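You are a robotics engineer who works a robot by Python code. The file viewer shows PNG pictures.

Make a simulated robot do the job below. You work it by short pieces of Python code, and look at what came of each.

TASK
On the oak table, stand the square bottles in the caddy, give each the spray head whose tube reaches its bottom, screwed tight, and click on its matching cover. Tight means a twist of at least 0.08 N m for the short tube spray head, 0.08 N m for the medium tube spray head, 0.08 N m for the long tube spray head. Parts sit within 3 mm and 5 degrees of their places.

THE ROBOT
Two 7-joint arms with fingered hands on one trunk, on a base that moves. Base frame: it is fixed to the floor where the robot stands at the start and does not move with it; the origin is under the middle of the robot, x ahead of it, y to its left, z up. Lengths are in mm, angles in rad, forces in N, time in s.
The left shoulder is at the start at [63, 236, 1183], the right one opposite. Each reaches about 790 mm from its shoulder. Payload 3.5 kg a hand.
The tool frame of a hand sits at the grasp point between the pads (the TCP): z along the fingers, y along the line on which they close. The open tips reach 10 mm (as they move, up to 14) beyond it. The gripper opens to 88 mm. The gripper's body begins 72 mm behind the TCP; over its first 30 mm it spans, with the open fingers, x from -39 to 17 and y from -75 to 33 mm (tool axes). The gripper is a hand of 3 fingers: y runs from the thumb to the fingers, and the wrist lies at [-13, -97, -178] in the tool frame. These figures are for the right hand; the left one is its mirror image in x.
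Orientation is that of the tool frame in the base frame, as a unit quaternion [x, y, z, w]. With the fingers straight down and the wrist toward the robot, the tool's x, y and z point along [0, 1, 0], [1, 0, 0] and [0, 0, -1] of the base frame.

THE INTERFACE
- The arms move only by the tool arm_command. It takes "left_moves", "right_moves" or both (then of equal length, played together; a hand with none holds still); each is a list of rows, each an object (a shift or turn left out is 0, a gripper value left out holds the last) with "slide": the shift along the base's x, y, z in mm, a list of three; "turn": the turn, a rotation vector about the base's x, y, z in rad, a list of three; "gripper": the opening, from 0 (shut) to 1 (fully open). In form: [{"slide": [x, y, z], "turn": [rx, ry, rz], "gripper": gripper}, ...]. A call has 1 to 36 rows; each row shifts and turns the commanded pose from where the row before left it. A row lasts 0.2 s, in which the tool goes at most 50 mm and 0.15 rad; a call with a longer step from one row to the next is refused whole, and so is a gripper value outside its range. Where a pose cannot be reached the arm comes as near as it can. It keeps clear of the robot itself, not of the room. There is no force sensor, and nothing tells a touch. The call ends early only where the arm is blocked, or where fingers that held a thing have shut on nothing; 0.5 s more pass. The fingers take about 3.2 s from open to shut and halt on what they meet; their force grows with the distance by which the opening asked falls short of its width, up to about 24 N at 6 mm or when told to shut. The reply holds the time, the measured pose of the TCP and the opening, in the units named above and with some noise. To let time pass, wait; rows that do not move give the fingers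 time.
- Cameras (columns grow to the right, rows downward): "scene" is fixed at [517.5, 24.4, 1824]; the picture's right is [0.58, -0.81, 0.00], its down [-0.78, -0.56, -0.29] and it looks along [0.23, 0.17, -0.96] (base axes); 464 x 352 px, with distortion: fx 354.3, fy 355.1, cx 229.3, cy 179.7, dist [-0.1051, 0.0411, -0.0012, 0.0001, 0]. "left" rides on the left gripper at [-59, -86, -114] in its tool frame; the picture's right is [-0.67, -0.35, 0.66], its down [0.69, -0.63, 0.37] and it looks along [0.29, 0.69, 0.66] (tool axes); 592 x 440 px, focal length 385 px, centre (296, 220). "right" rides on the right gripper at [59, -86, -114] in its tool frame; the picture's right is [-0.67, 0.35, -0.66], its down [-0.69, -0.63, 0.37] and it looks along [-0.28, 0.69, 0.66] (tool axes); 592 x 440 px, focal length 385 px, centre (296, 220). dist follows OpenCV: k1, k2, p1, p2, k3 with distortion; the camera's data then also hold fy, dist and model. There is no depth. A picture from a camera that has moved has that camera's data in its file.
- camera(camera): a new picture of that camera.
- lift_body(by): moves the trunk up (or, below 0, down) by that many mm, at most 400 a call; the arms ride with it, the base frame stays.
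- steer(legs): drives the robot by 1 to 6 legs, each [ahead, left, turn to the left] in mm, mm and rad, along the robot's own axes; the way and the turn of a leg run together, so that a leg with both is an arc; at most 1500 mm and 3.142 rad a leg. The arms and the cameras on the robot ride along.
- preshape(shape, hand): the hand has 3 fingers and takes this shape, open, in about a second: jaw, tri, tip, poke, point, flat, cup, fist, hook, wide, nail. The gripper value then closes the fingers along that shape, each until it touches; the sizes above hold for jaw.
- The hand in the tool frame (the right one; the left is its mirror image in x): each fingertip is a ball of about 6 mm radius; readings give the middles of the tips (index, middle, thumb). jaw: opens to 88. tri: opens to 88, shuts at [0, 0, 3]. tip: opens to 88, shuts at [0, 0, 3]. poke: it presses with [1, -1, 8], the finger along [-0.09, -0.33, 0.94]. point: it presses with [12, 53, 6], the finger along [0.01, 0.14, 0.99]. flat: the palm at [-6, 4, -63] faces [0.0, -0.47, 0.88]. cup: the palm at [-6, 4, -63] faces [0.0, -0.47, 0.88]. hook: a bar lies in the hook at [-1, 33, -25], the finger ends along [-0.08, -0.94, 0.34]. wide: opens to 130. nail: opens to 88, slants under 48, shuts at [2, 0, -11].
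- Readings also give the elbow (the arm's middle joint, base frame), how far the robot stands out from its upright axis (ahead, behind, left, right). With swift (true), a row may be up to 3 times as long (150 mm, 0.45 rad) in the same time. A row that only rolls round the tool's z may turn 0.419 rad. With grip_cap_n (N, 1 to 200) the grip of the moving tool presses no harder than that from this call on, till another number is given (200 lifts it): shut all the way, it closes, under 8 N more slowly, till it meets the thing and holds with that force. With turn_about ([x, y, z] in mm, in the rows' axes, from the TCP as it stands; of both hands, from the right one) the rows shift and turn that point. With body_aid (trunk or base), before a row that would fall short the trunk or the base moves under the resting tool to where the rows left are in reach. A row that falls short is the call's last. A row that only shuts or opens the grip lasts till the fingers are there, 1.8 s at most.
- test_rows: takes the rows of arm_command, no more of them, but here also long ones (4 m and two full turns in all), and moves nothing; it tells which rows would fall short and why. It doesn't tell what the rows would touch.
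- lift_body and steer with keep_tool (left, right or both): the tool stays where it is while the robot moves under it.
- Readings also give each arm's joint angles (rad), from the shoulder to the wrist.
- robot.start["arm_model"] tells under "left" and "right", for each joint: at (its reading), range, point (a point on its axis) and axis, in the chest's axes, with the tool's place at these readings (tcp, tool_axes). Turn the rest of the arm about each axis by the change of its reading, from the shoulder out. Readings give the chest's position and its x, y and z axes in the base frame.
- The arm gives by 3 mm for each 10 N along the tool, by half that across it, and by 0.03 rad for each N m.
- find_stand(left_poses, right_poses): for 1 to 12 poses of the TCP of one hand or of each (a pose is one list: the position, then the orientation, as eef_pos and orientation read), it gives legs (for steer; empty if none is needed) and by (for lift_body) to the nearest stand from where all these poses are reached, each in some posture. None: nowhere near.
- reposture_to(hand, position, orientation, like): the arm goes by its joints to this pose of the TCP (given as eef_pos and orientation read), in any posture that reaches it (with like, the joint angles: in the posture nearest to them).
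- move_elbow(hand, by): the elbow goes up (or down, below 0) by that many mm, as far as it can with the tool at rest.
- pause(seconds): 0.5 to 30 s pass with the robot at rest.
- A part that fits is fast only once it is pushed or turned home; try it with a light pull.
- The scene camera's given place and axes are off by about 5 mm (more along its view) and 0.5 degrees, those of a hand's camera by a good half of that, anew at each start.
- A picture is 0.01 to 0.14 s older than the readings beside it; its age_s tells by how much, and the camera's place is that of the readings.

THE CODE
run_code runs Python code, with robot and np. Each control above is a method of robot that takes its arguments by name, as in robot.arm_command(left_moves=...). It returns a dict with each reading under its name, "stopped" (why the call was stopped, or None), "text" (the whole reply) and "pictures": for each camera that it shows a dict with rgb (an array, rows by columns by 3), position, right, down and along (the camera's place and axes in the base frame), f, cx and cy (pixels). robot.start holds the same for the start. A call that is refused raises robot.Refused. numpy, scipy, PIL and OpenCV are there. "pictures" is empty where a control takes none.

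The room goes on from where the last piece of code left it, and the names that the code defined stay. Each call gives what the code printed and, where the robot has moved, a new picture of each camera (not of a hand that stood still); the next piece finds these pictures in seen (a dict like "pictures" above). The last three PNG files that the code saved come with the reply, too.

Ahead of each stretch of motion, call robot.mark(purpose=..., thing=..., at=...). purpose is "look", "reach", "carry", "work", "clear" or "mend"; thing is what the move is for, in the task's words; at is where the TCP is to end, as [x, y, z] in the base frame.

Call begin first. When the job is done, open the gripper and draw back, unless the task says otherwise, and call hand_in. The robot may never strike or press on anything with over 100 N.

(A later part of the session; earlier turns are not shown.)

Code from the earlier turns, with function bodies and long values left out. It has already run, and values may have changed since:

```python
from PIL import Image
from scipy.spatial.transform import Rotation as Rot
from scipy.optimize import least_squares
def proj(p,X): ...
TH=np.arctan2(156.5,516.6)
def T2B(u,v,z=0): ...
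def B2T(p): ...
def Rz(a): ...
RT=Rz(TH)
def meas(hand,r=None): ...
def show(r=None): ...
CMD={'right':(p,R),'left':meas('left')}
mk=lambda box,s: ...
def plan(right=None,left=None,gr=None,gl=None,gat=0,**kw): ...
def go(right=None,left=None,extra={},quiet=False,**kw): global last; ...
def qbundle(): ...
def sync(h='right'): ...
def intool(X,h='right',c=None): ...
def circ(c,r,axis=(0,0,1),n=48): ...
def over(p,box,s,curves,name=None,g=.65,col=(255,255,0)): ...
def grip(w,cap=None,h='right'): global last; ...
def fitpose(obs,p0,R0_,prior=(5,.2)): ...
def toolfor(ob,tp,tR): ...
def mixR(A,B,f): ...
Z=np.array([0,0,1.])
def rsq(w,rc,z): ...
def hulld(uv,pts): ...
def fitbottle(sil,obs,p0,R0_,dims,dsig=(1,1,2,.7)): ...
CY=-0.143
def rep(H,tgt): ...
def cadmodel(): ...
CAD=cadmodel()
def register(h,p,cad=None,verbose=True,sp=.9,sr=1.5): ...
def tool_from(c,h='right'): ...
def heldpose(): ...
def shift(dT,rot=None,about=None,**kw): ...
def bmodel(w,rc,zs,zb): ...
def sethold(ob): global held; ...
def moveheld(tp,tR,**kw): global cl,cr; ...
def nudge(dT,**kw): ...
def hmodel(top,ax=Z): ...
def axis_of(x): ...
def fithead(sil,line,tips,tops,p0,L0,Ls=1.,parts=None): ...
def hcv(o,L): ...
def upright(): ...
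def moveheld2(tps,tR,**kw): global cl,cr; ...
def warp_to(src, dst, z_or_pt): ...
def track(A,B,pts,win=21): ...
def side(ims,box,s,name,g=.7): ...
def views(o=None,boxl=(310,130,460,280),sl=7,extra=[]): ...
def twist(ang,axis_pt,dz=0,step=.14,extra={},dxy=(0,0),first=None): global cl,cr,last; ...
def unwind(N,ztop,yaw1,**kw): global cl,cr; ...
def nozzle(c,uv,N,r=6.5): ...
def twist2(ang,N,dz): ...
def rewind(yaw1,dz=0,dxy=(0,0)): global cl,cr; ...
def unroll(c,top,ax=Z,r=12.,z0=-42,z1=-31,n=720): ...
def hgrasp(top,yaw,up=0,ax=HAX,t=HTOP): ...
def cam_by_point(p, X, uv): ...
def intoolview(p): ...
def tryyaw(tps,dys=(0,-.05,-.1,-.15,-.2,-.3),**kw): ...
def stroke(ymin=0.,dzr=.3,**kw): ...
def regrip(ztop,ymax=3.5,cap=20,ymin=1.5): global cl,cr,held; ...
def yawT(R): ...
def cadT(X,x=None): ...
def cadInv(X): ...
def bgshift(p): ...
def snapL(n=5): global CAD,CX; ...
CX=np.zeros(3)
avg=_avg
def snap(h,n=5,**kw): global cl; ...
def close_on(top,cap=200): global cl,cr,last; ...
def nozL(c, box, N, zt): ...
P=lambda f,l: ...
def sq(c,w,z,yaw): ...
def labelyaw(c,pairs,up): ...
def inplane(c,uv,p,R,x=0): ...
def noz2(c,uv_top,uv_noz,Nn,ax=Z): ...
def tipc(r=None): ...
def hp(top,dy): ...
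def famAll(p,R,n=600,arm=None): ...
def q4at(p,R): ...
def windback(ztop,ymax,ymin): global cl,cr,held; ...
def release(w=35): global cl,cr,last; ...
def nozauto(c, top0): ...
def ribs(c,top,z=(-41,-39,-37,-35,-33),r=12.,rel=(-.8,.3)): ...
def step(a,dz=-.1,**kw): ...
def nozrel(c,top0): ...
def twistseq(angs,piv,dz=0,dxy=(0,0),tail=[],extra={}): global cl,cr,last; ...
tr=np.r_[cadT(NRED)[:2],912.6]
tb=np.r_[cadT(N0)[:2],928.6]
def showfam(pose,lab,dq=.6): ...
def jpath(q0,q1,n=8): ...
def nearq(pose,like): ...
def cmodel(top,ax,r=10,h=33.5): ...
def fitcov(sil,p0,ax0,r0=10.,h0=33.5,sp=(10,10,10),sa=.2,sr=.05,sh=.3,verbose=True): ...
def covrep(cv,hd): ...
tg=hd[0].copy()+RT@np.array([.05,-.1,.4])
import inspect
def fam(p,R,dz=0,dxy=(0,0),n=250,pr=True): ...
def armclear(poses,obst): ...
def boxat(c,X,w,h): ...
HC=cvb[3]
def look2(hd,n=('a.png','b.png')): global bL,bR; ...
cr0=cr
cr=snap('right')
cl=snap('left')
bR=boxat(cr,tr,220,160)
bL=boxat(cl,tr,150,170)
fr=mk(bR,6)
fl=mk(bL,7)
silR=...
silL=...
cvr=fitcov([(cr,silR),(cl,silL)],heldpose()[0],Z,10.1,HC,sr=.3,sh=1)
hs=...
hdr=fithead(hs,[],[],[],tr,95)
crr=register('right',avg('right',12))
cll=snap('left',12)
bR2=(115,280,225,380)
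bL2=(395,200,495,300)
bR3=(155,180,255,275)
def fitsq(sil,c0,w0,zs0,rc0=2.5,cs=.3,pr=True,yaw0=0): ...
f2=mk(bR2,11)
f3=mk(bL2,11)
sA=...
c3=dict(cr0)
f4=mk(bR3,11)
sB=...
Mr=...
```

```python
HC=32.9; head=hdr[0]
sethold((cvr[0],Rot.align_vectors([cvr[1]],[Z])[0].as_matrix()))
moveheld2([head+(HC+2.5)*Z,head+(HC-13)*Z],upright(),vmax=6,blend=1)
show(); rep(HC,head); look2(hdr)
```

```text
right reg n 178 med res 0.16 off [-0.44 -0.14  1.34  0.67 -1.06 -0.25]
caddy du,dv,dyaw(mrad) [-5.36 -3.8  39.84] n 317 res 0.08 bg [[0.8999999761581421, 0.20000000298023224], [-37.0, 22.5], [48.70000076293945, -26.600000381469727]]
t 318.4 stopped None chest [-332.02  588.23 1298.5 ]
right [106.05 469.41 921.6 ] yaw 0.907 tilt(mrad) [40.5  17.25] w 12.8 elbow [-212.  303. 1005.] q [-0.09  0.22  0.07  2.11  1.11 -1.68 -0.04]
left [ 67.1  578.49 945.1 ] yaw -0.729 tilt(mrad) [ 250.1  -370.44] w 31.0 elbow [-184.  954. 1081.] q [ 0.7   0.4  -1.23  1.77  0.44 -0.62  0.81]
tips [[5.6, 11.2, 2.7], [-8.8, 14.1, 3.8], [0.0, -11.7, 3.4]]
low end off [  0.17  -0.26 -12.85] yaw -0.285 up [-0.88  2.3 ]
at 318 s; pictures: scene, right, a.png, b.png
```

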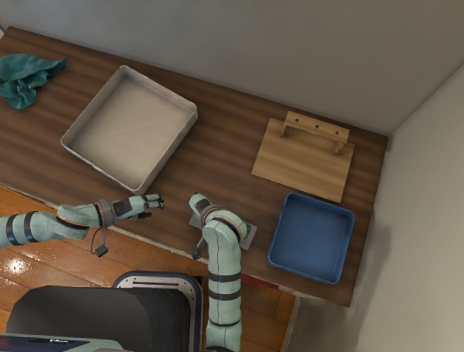

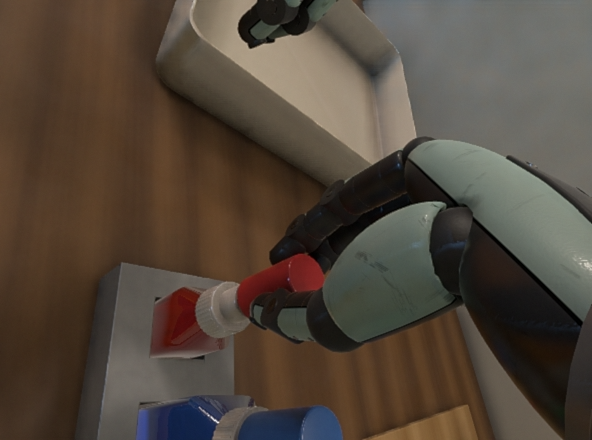

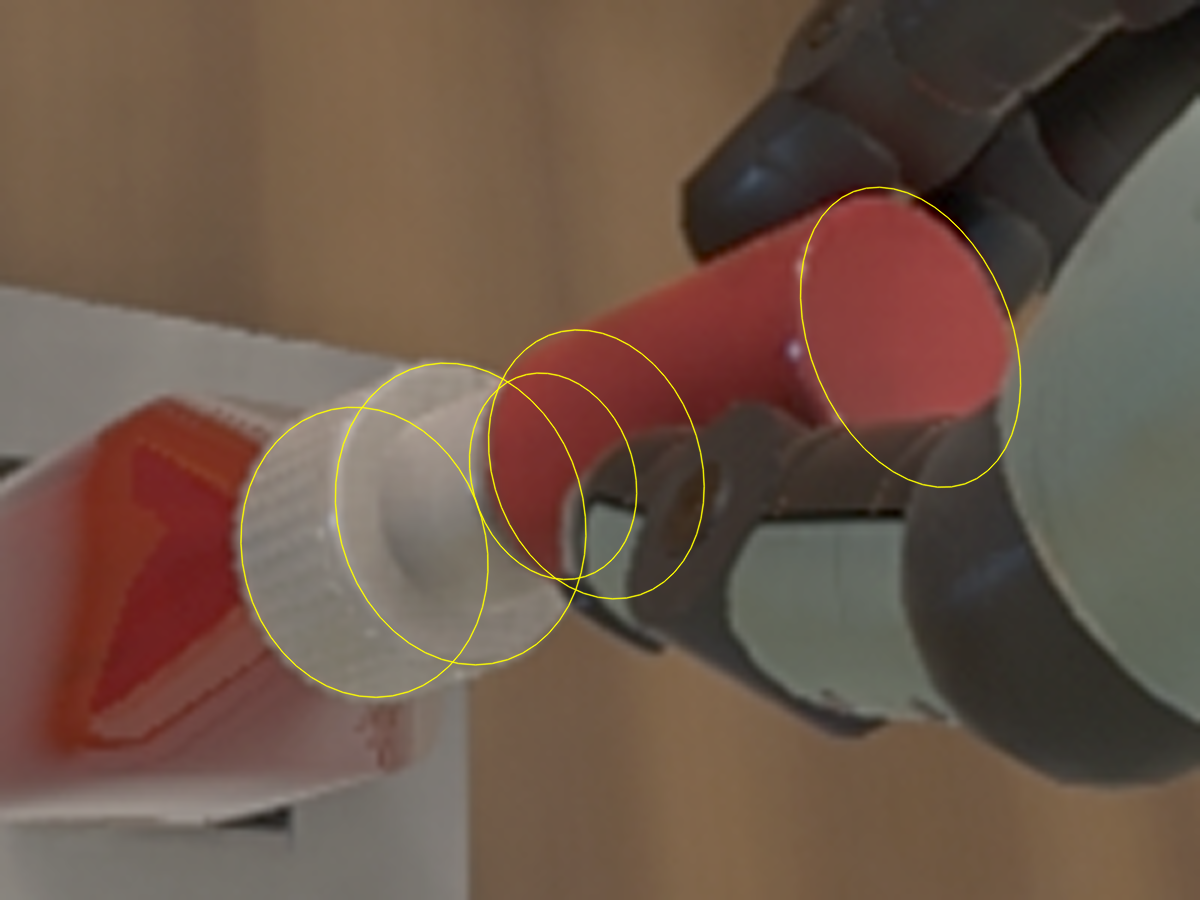

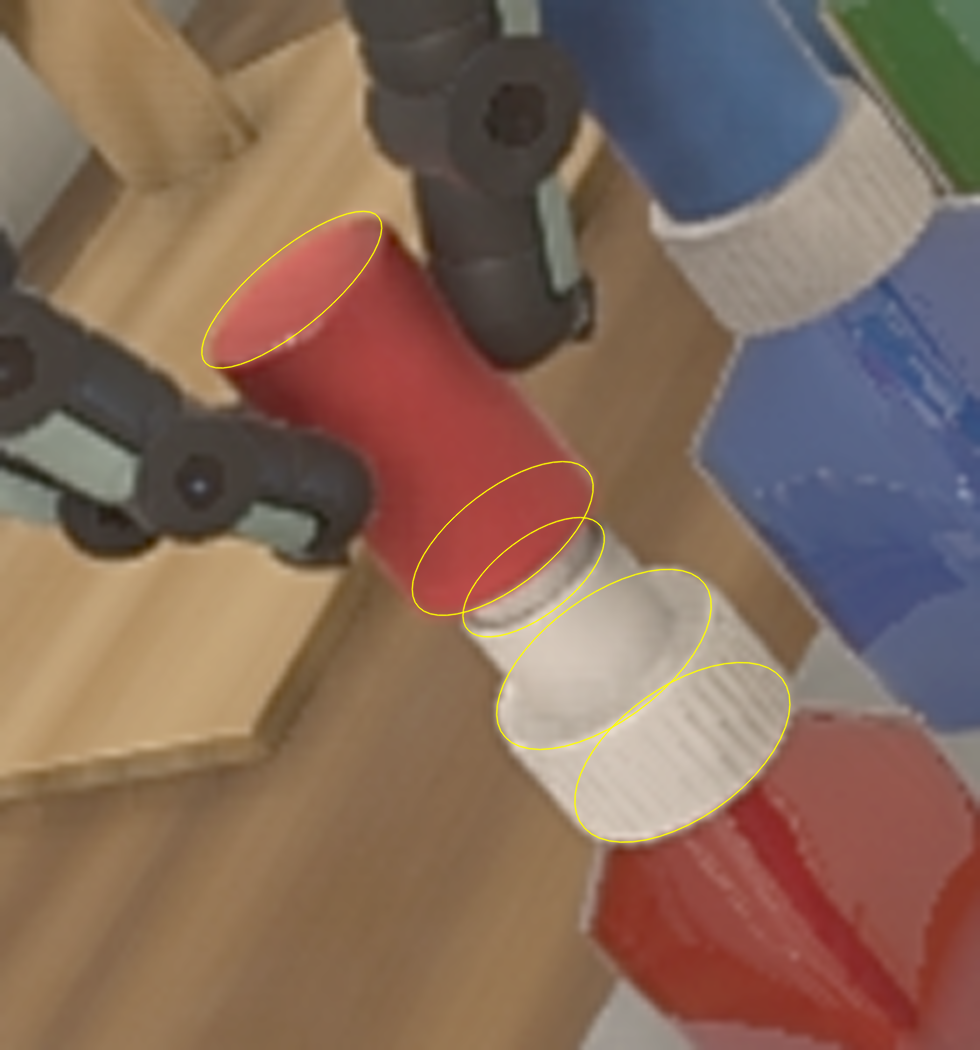

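```python
robot.mark(purpose='work',thing='red cover',at=(meas('right')[0]-21*Z).round(1).tolist())
moveheld2([head+(HC-16)*Z,head+(HC-30.5)*Z],heldpose()[1],vmax=5,blend=1)
show(); rep(HC,head); look2(hdr)
```

```text
right reg n 175 med res 0.21 off [ 0.81 -0.53  0.81  1.02 -0.83 -0.83]
caddy du,dv,dyaw(mrad) [-5.03 -4.16 39.19] n 317 res 0.08 bg [[0.8999999761581421, 0.10000000149011612], [-3.5999999046325684, 1.2999999523162842]]
t 319.9 stopped None chest [-332.53  588.59 1298.8 ]
right [107.11 469.1  905.4 ] yaw 0.907 tilt(mrad) [43.19 18.1 ] w 12.3 elbow [-214.  292. 1007.] q [-0.11  0.26  0.04  2.06  1.08 -1.58 -0.07]
left [ 66.97 578.74 944.9 ] yaw -0.729 tilt(mrad) [ 248.65 -372.72] w 31.0 elbow [-185.  955. 1082.] q [ 0.7   0.4  -1.23  1.77  0.44 -0.62  0.81]
tips [[5.5, 13.3, 3.7], [-8.8, 14.1, 3.8], [0.6, -11.0, 3.2]]
low end off [  0.09  -0.39 -28.78] yaw -0.286 up [-1.83  1.14]
at 320 s; pictures: scene, right, a.png, b.png
```

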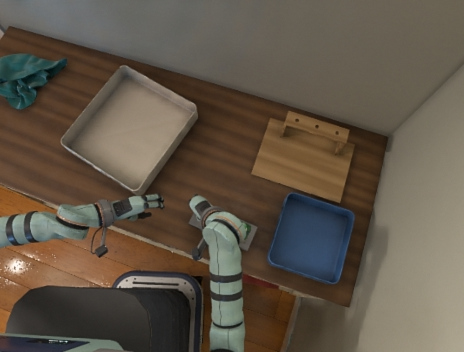

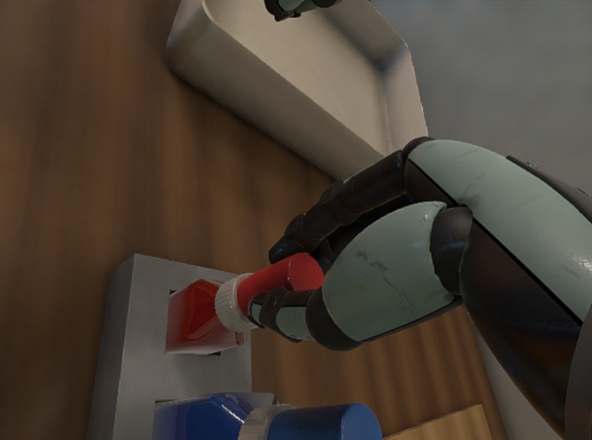

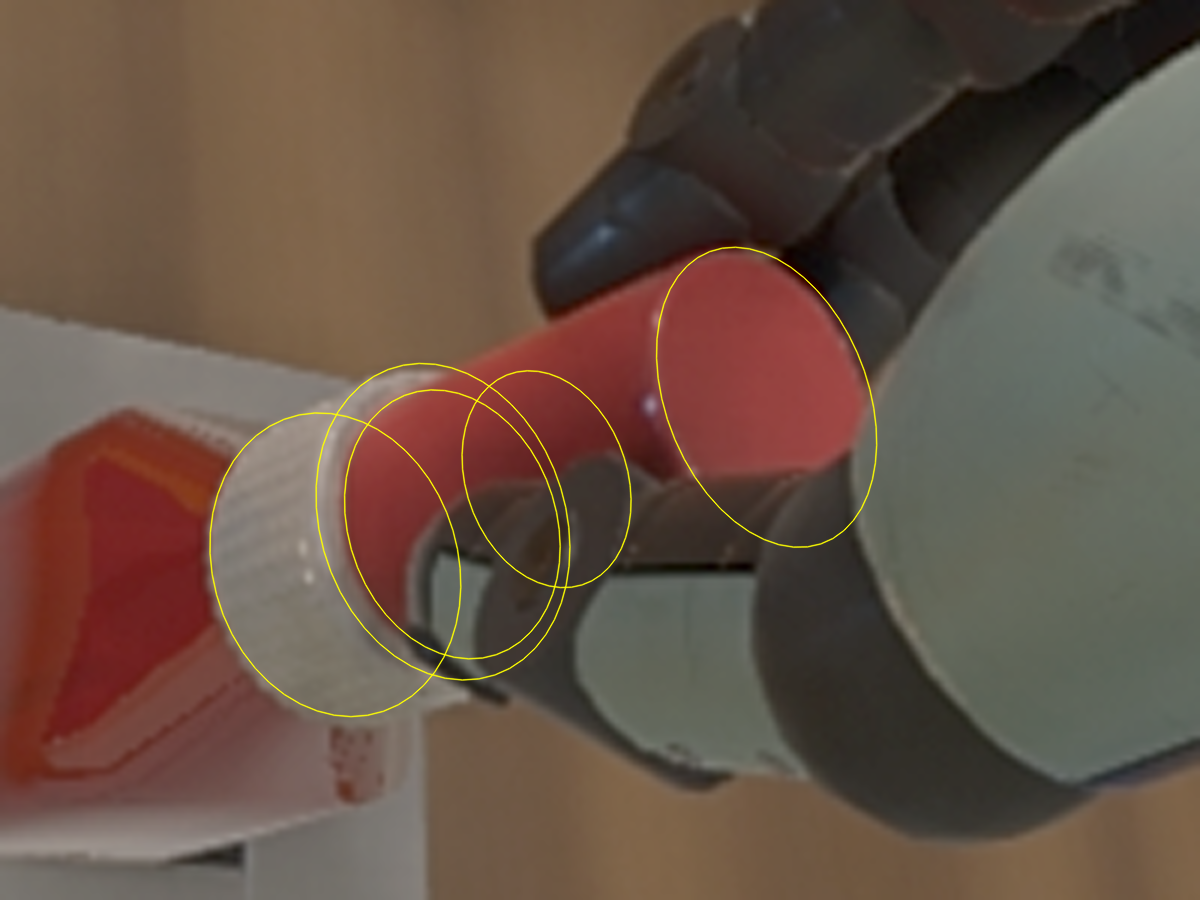

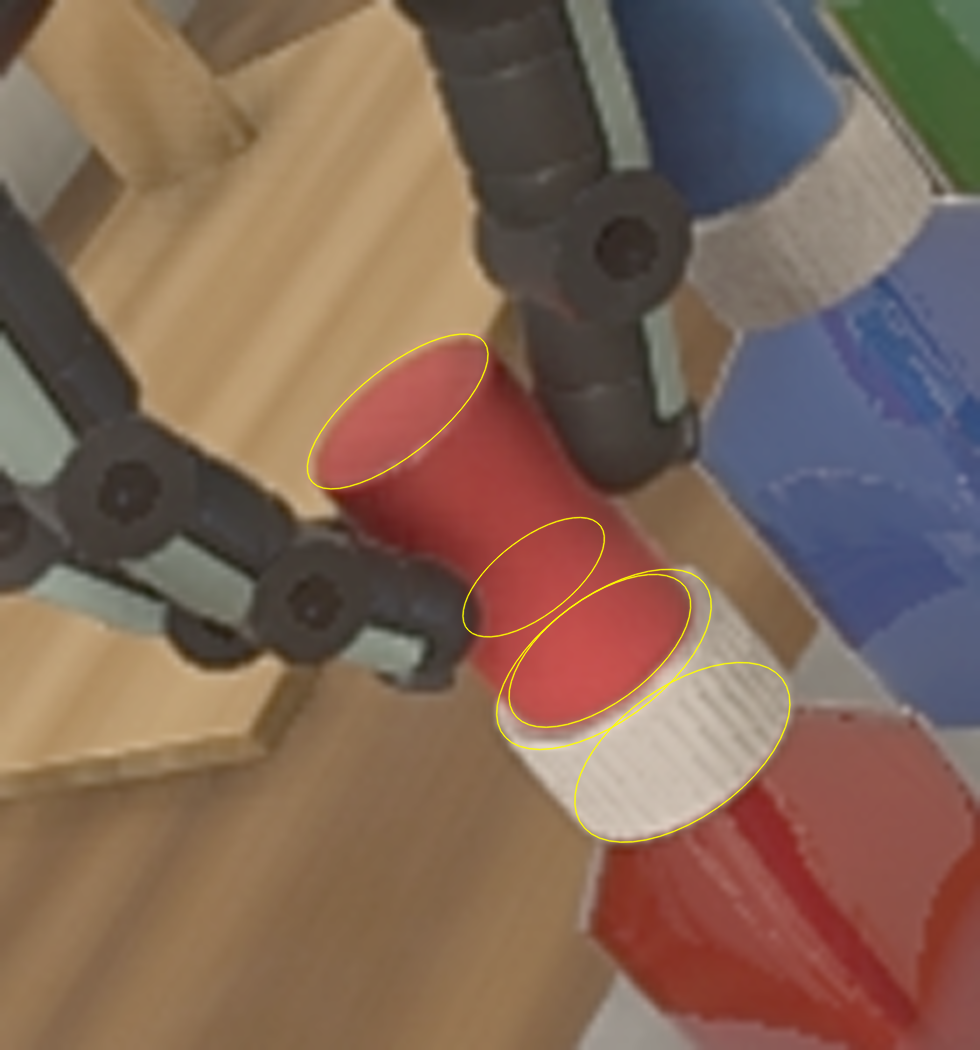

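```python
cl0=cl;cr0=cr
last=robot.arm_command(right_moves=[{'gripper':0},{'slide':[0,0,-2]},{'slide':[0,0,-2.2]}],grip_cap_n=14); show()
cr=snap('right');cl=snap('left'); rep(HC,head); side([cl0,cl],bL,6,'a.png'); side([cr0,cr],bR,4,'b.png')
```

```text
t 320.8 stopped None chest [-333.06  589.27 1298.4 ]
right [105.94 470.08 903.6 ] yaw 0.907 tilt(mrad) [44.96 17.18] w 13.6 elbow [-215.  288. 1008.] q [-0.11  0.26  0.03  2.06  1.07 -1.56 -0.08]
left [ 65.81 578.36 946.3 ] yaw -0.731 tilt(mrad) [ 249.89 -370.84] w 31.0 elbow [-185.  955. 1082.] q [ 0.7   0.4  -1.23  1.77  0.44 -0.62  0.81]
tips [[5.2, 11.6, 2.5], [-8.3, 12.5, 2.6], [0.9, -12.2, 2.1]]
right reg n 175 med res 0.21 off [ 1.16 -0.23  0.84  0.96 -0.5  -1.32]
caddy du,dv,dyaw(mrad) [-4.88 -3.93 39.21] n 321 res 0.09 bg [[1.2999999523162842, 0.20000000298023224], [-17.700000762939453, 10.399999618530273]]
low end off [  0.41   0.33 -30.65] yaw -0.287 up [-4.62  0.31]
at 321 s; pictures: scene, a.png, b.png
```

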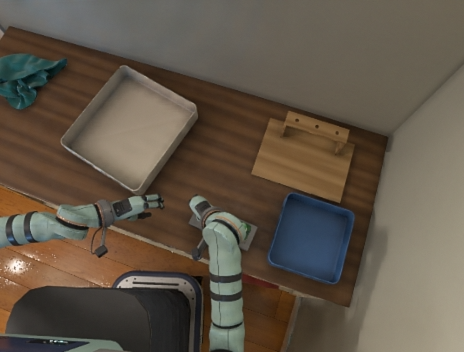

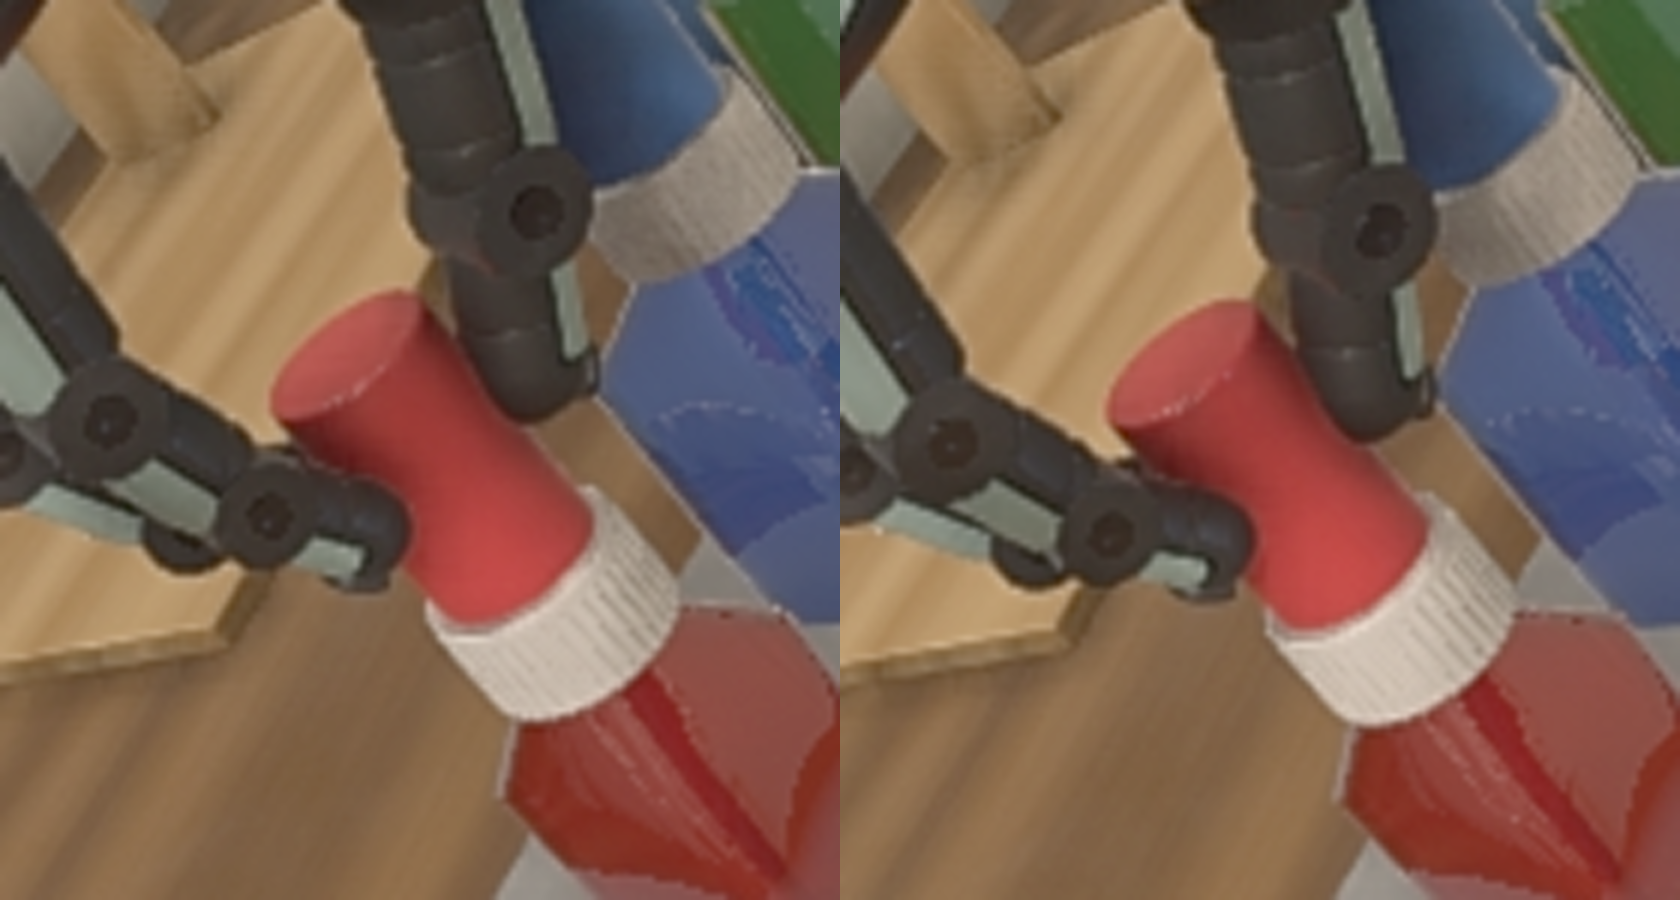

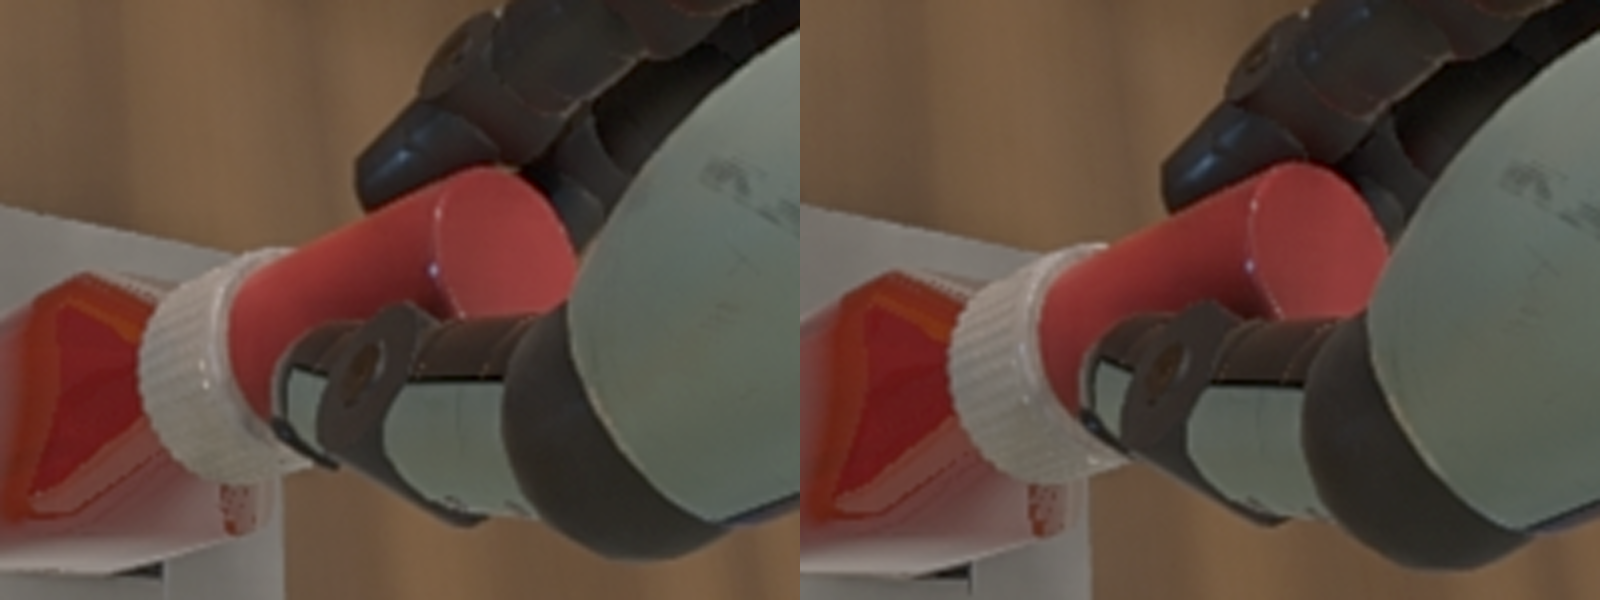

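```python
cl0=cl;cr0=cr
twistseq([0,0,0,0],head,dz=8,dxy=(-.2,-.2))
rep(HC,head); bb=(365,160,505,310); side([cl0,cl],bb,6,'a.png'); side([cr0,cr],(130,230,340,380),4,'b.png')
```

```text
t 322.0 stopped None chest [-331.08  588.57 1298.  ]
right [105.14 468.12 907.5 ] yaw 0.909 tilt(mrad) [41.35 14.6 ] w 12.4 elbow [-212.  289. 1008.] q [-0.11  0.27  0.03  2.07  1.08 -1.58 -0.05]
left [ 66.54 577.31 946.6 ] yaw -0.731 tilt(mrad) [ 252.13 -372.  ] w 31.0 elbow [-185.  955. 1082.] q [ 0.7   0.4  -1.23  1.77  0.44 -0.62  0.81]
tips [[5.2, 11.6, 2.5], [-9.1, 13.6, 2.9], [-0.3, -12.4, 2.4]]
right reg n 177 med res 0.21 off [ 0.4  -0.03  0.15  1.17 -0.89 -1.45]
caddy du,dv,dyaw(mrad) [-5.49 -3.66 39.89] n 312 res 0.09 bg [[1.399999976158142, 0.30000001192092896], [-6.300000190734863, 3.0999999046325684]]
low end off [ -0.51  -0.18 -25.95] yaw -0.286 up [-0.41  0.05]
at 322 s; pictures: scene, right, a.png, b.png
```

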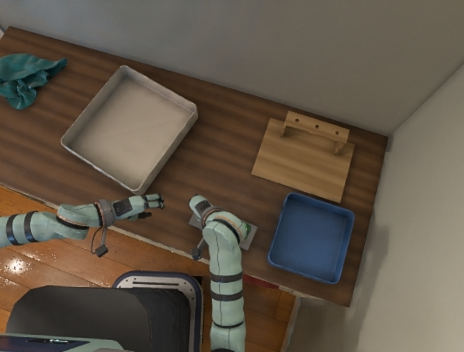

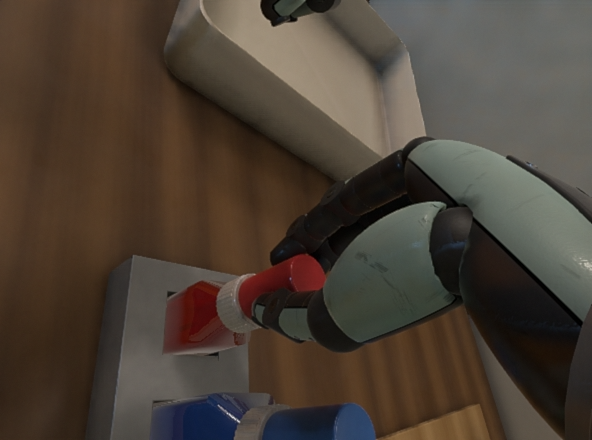

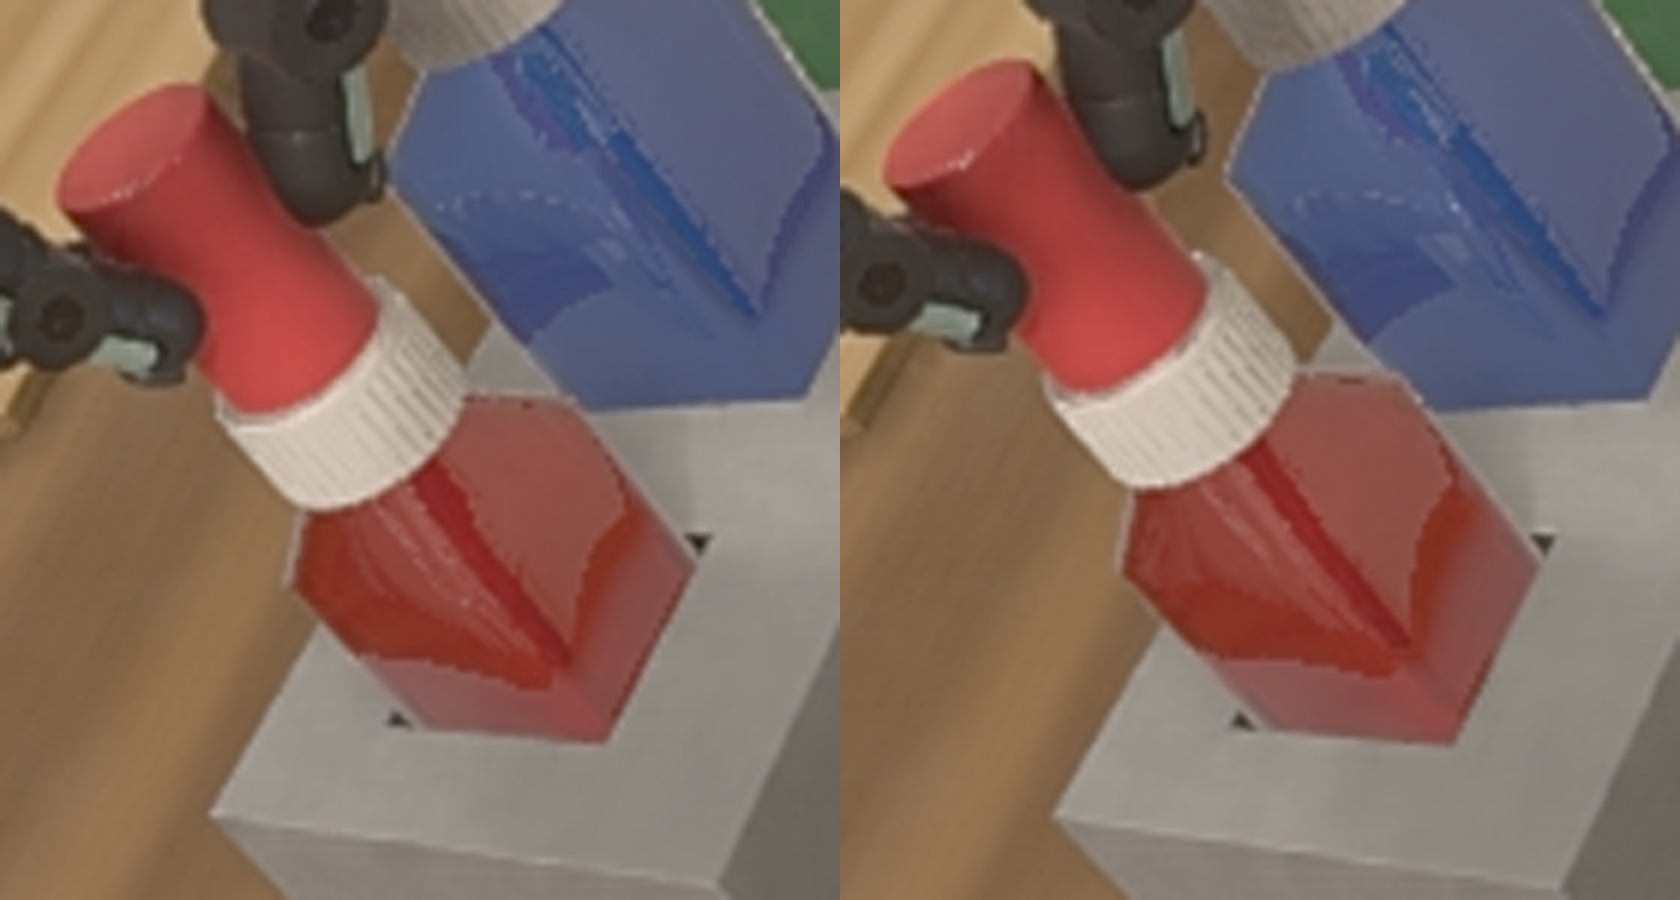

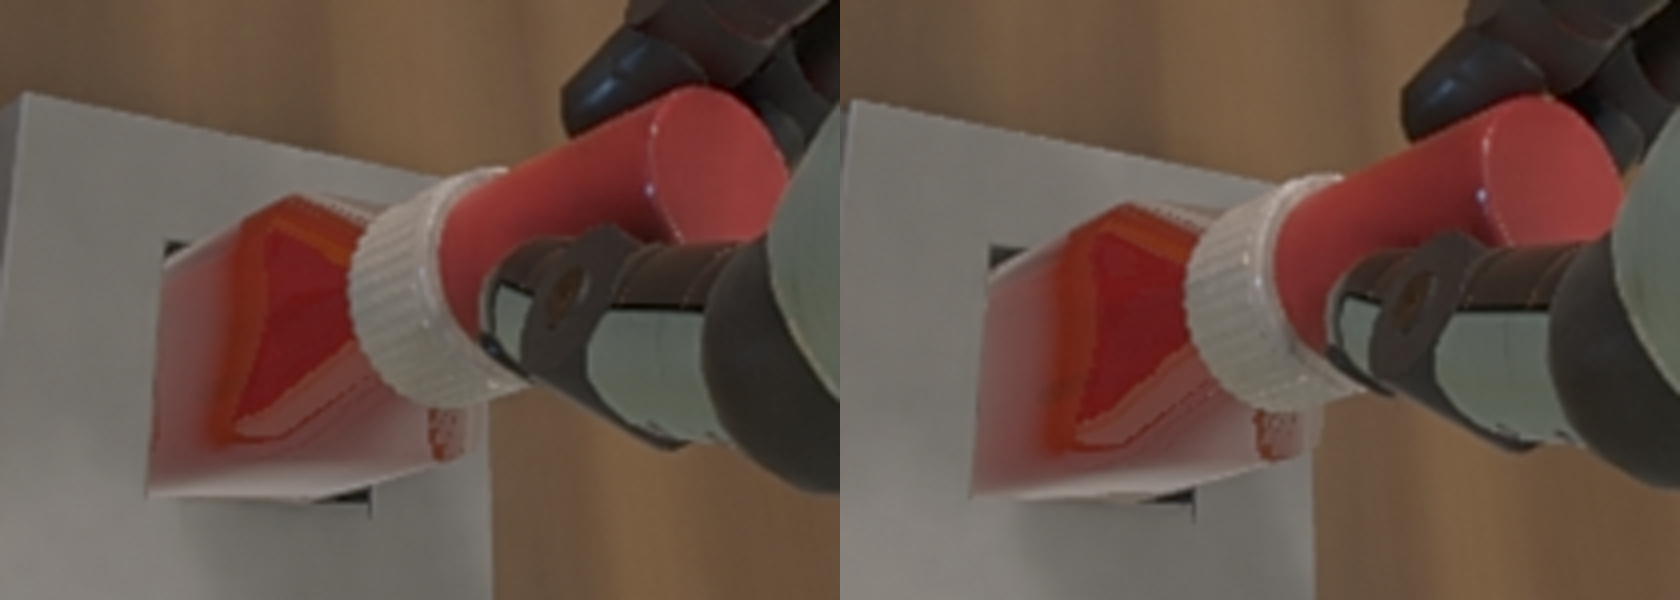

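```python
last=robot.arm_command(right_moves=[{'slide':[0,0,-2.4]},{'slide':[0,0,-2.2]}]); cr=snap('right'); rep(HC,head)
robot.mark(purpose='clear',thing='red cover',at=T2B(106,440,1040).round(1).tolist())
release(34); show()
cur=[np.vstack([v,v[:1]]) for v in CAD.values()]
for k,z in (('s',912.5),('m',928.4),('l',944.2)):
    t=np.r_[CAD[k].mean(0)[:2],z]; cur+=hmodel(t)[2:]+cmodel(t+3.5*Z,Z,10.1,33)
over(cl,(360,20,592,350),4,cur[4:],'a.png'); over(cr,(100,220,400,440),4,cur[4:],'b.png');
```

```text
right reg n 176 med res 0.26 off [ 0.13  1.12  1.09  0.6  -1.6  -0.88]
low end off [ -0.34  -0.72 -28.84] yaw -0.286 up [-1.63  0.42]
right reg n 169 med res 0.34 off [-0.01 -0.65  0.64  1.52 -1.41 -1.04]
caddy du,dv,dyaw(mrad) [-5.38 -3.63 39.46] n 319 res 0.07 bg [[1.399999976158142, 0.30000001192092896], [-1.899999976158142, 0.5]]
recovery cam [-0.52  0.38 -0.94] [ 1.41 -1.58 -0.91] reported [-0.21  0.69 -0.6 ]
t 323.8 stopped None chest [-331.27  588.63 1298.  ]
right [104.63 468.17 904.4 ] yaw 0.909 tilt(mrad) [41.35 14.6 ] w 31.9 elbow [-216.  289. 1010.] q [-0.12  0.27  0.03  2.06  1.08 -1.57 -0.07]
left [ 66.44 577.33 946.6 ] yaw -0.731 tilt(mrad) [ 252.13 -372.  ] w 31.0 elbow [-185.  955. 1082.] q [ 0.7   0.4  -1.23  1.77  0.44 -0.62  0.81]
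tips [[5.6, 23.5, 3.5], [-9.9, 22.9, 2.7], [0.1, -24.2, 2.7]]
at 324 s; pictures: scene, right, a.png, b.png
```

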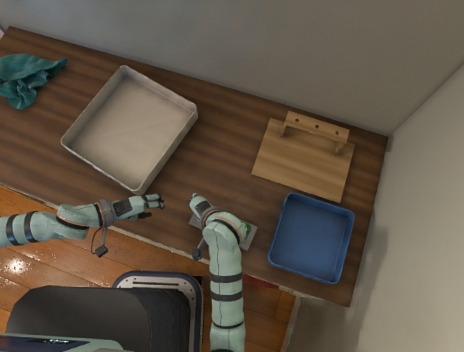

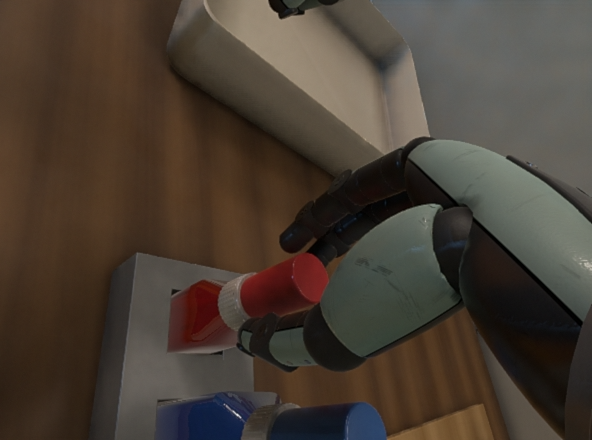

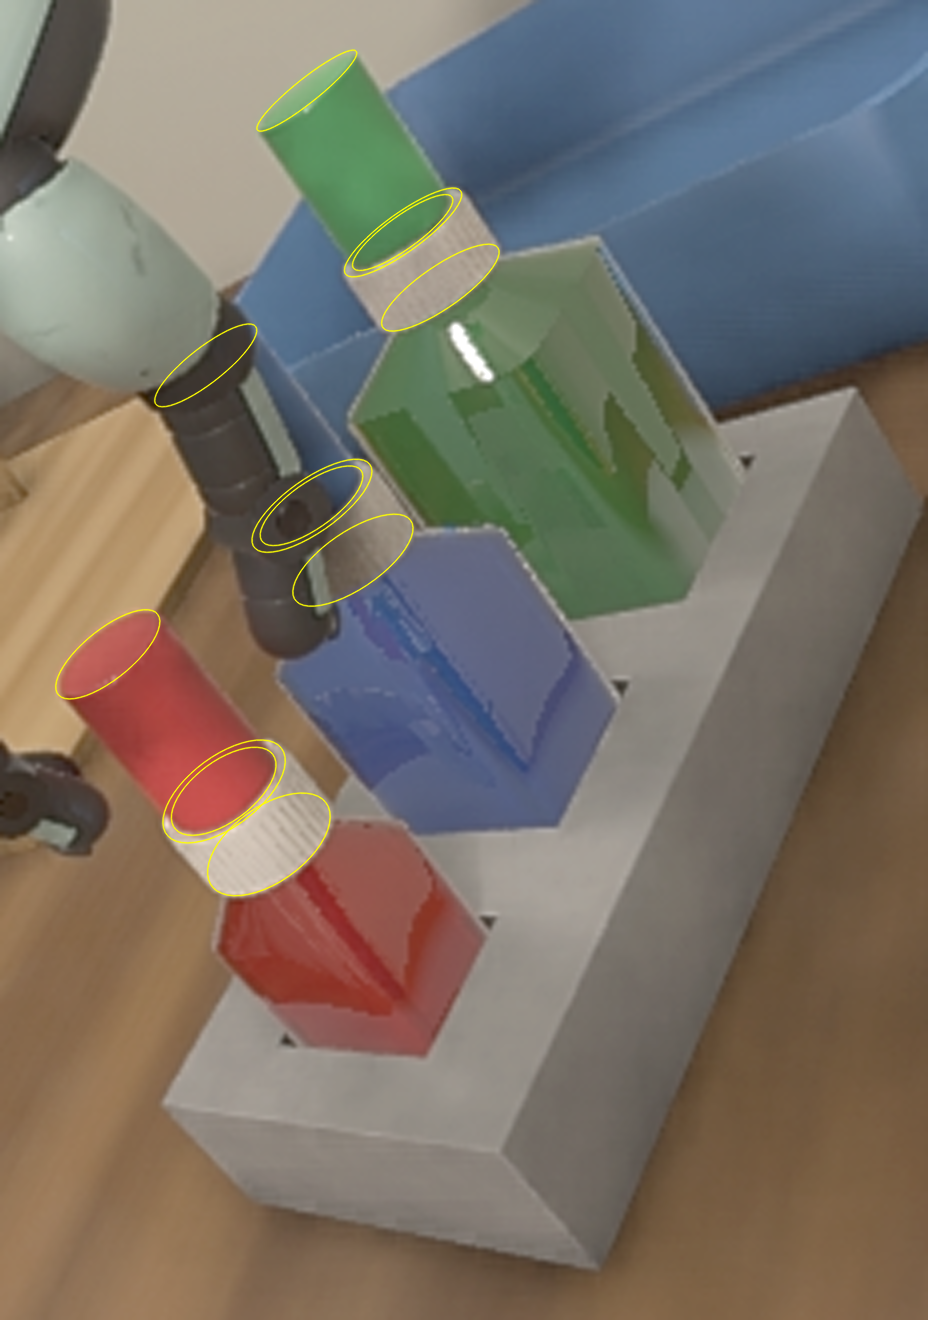

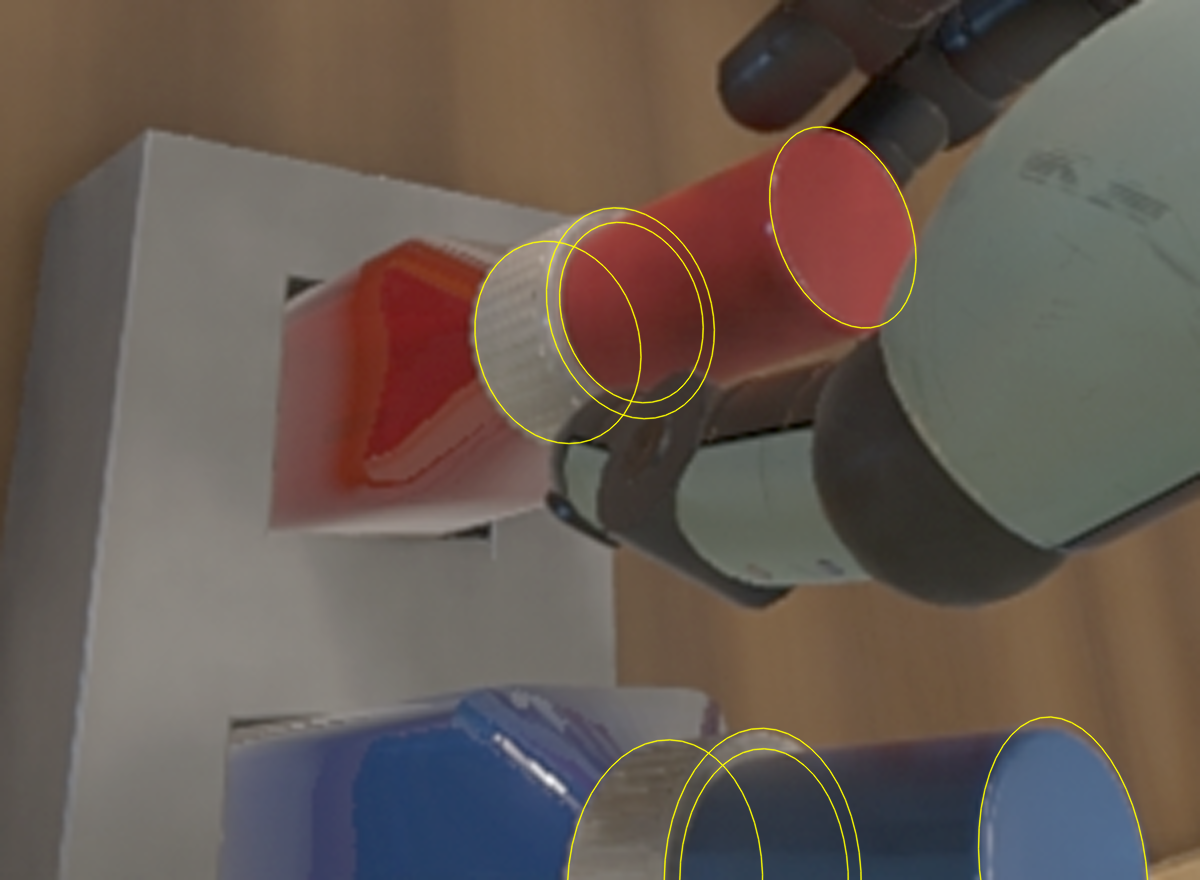

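```python
CMD['right']=meas('right'); CMD['left']=meas('left'); p,R=CMD['right']; pl_,Rl_=CMD['left']
CPn=np.array(last['chest position']); CAn=np.array(last['chest axes']).T
wr=[(p+75*Z,R),(T2B(106,440,1040),R)]; wl=[(pl_+RT@np.array([-35,45,55]),Rl_)]
out,poses=plan(wr,wl,gr=88,gl=88,gat=3,vmax=26,blend=8); t=robot.test_rows(**out)['text']; print(t)
armclear(poses['right'],[tg+3*Z,tb+3*Z,tr]); print([B2T(x[0]).round() for x in poses['right']],q4at(*wr[-1]))
assert 'fall short' not in t and q4at(*wr[-1])<2.45
robot.mark(purpose='clear',thing='red cover',at=wr[-1][0].round(1).tolist())
go(right=wr,left=wl,gr=88,gl=88,gat=3,vmax=26,blend=8)
```

```text
every row is in reach
left fingertips at the last pose, as now bent (base frame): [[529.0, 310.0, 1008.0], [536.0, 323.0, 1007.0], [496.0, 331.0, 990.0]]
right fingertips at the last pose, as now bent (base frame): [[643.0, 195.0, 1036.0], [657.0, 190.0, 1037.0], [630.0, 150.0, 1035.0]]
least axis distance to tops 143 least v 103 least z 995
[array([105., 468., 904.]), array([105., 468., 916.]), array([105., 468., 940.]), array([105., 468., 963.]), array([105., 465., 986.]), array([ 105.,  455., 1008.]), array([ 106.,  445., 1029.]), array([ 106.,  440., 1040.])] 2.32
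t 326.4 stopped None chest [-331.05  588.67 1298.  ]
right [ 106.    441.64 1039.8 ] yaw 0.909 tilt(mrad) [41.35 14.6 ] w 80.8 elbow [-144.  233. 1038.] q [ 0.04  0.53  0.16  2.33  1.53 -2.    0.45]
left [  31.72  620.35 1002.4 ] yaw -0.731 tilt(mrad) [ 252.13 -372.  ] w 87.6 elbow [-203. 1010. 1109.] q [ 0.7   0.6  -1.18  2.09  0.54 -0.77  0.88]
tips [[4.6, 46.9, 2.7], [-10.1, 50.8, 3.0], [0.2, -49.7, 1.2]]
at 326 s; pictures: scene, right, left
```

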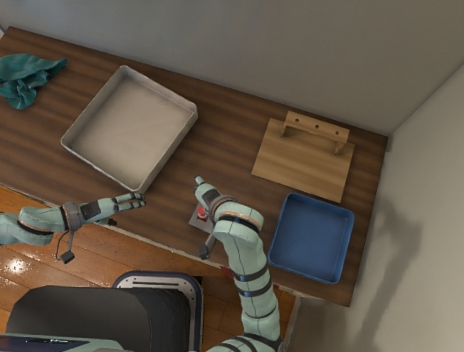

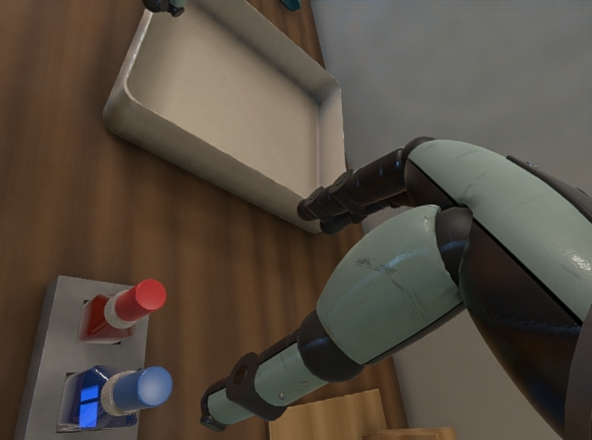

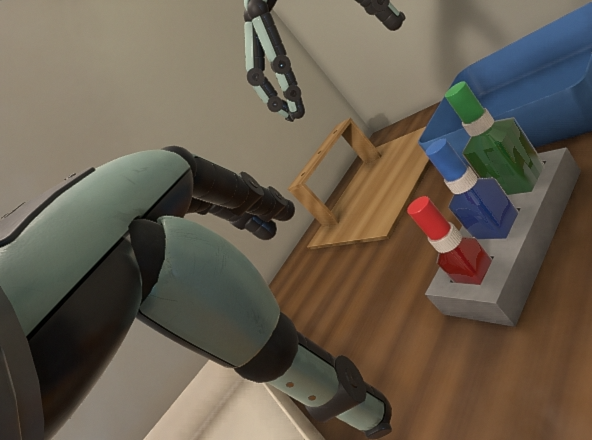

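```python
cl=register('left',avg('left',10)); cr=register('right',avg('right',10))
Image.fromarray(np.hstack([over(cl,(395,70,592,335),4,[]),over(cl,(395,70,592,335),4,cur[4:])])).save('a.png')
over(cr,(20,260,200,440),5,cur[4:],'b.png')
side([robot.start['pictures']['scene'],avg('scene')],(0,0,464,352),2,'c.png',g=.8)
```

```text
left reg n 336 med res 0.11 off [ 1.38  0.66  0.02 -1.1   1.53 -1.65]
right reg n 225 med res 0.23 off [-0.35  0.28  1.47  1.04  0.07 -1.95]
at 329 s; pictures: a.png, b.png, c.png
```

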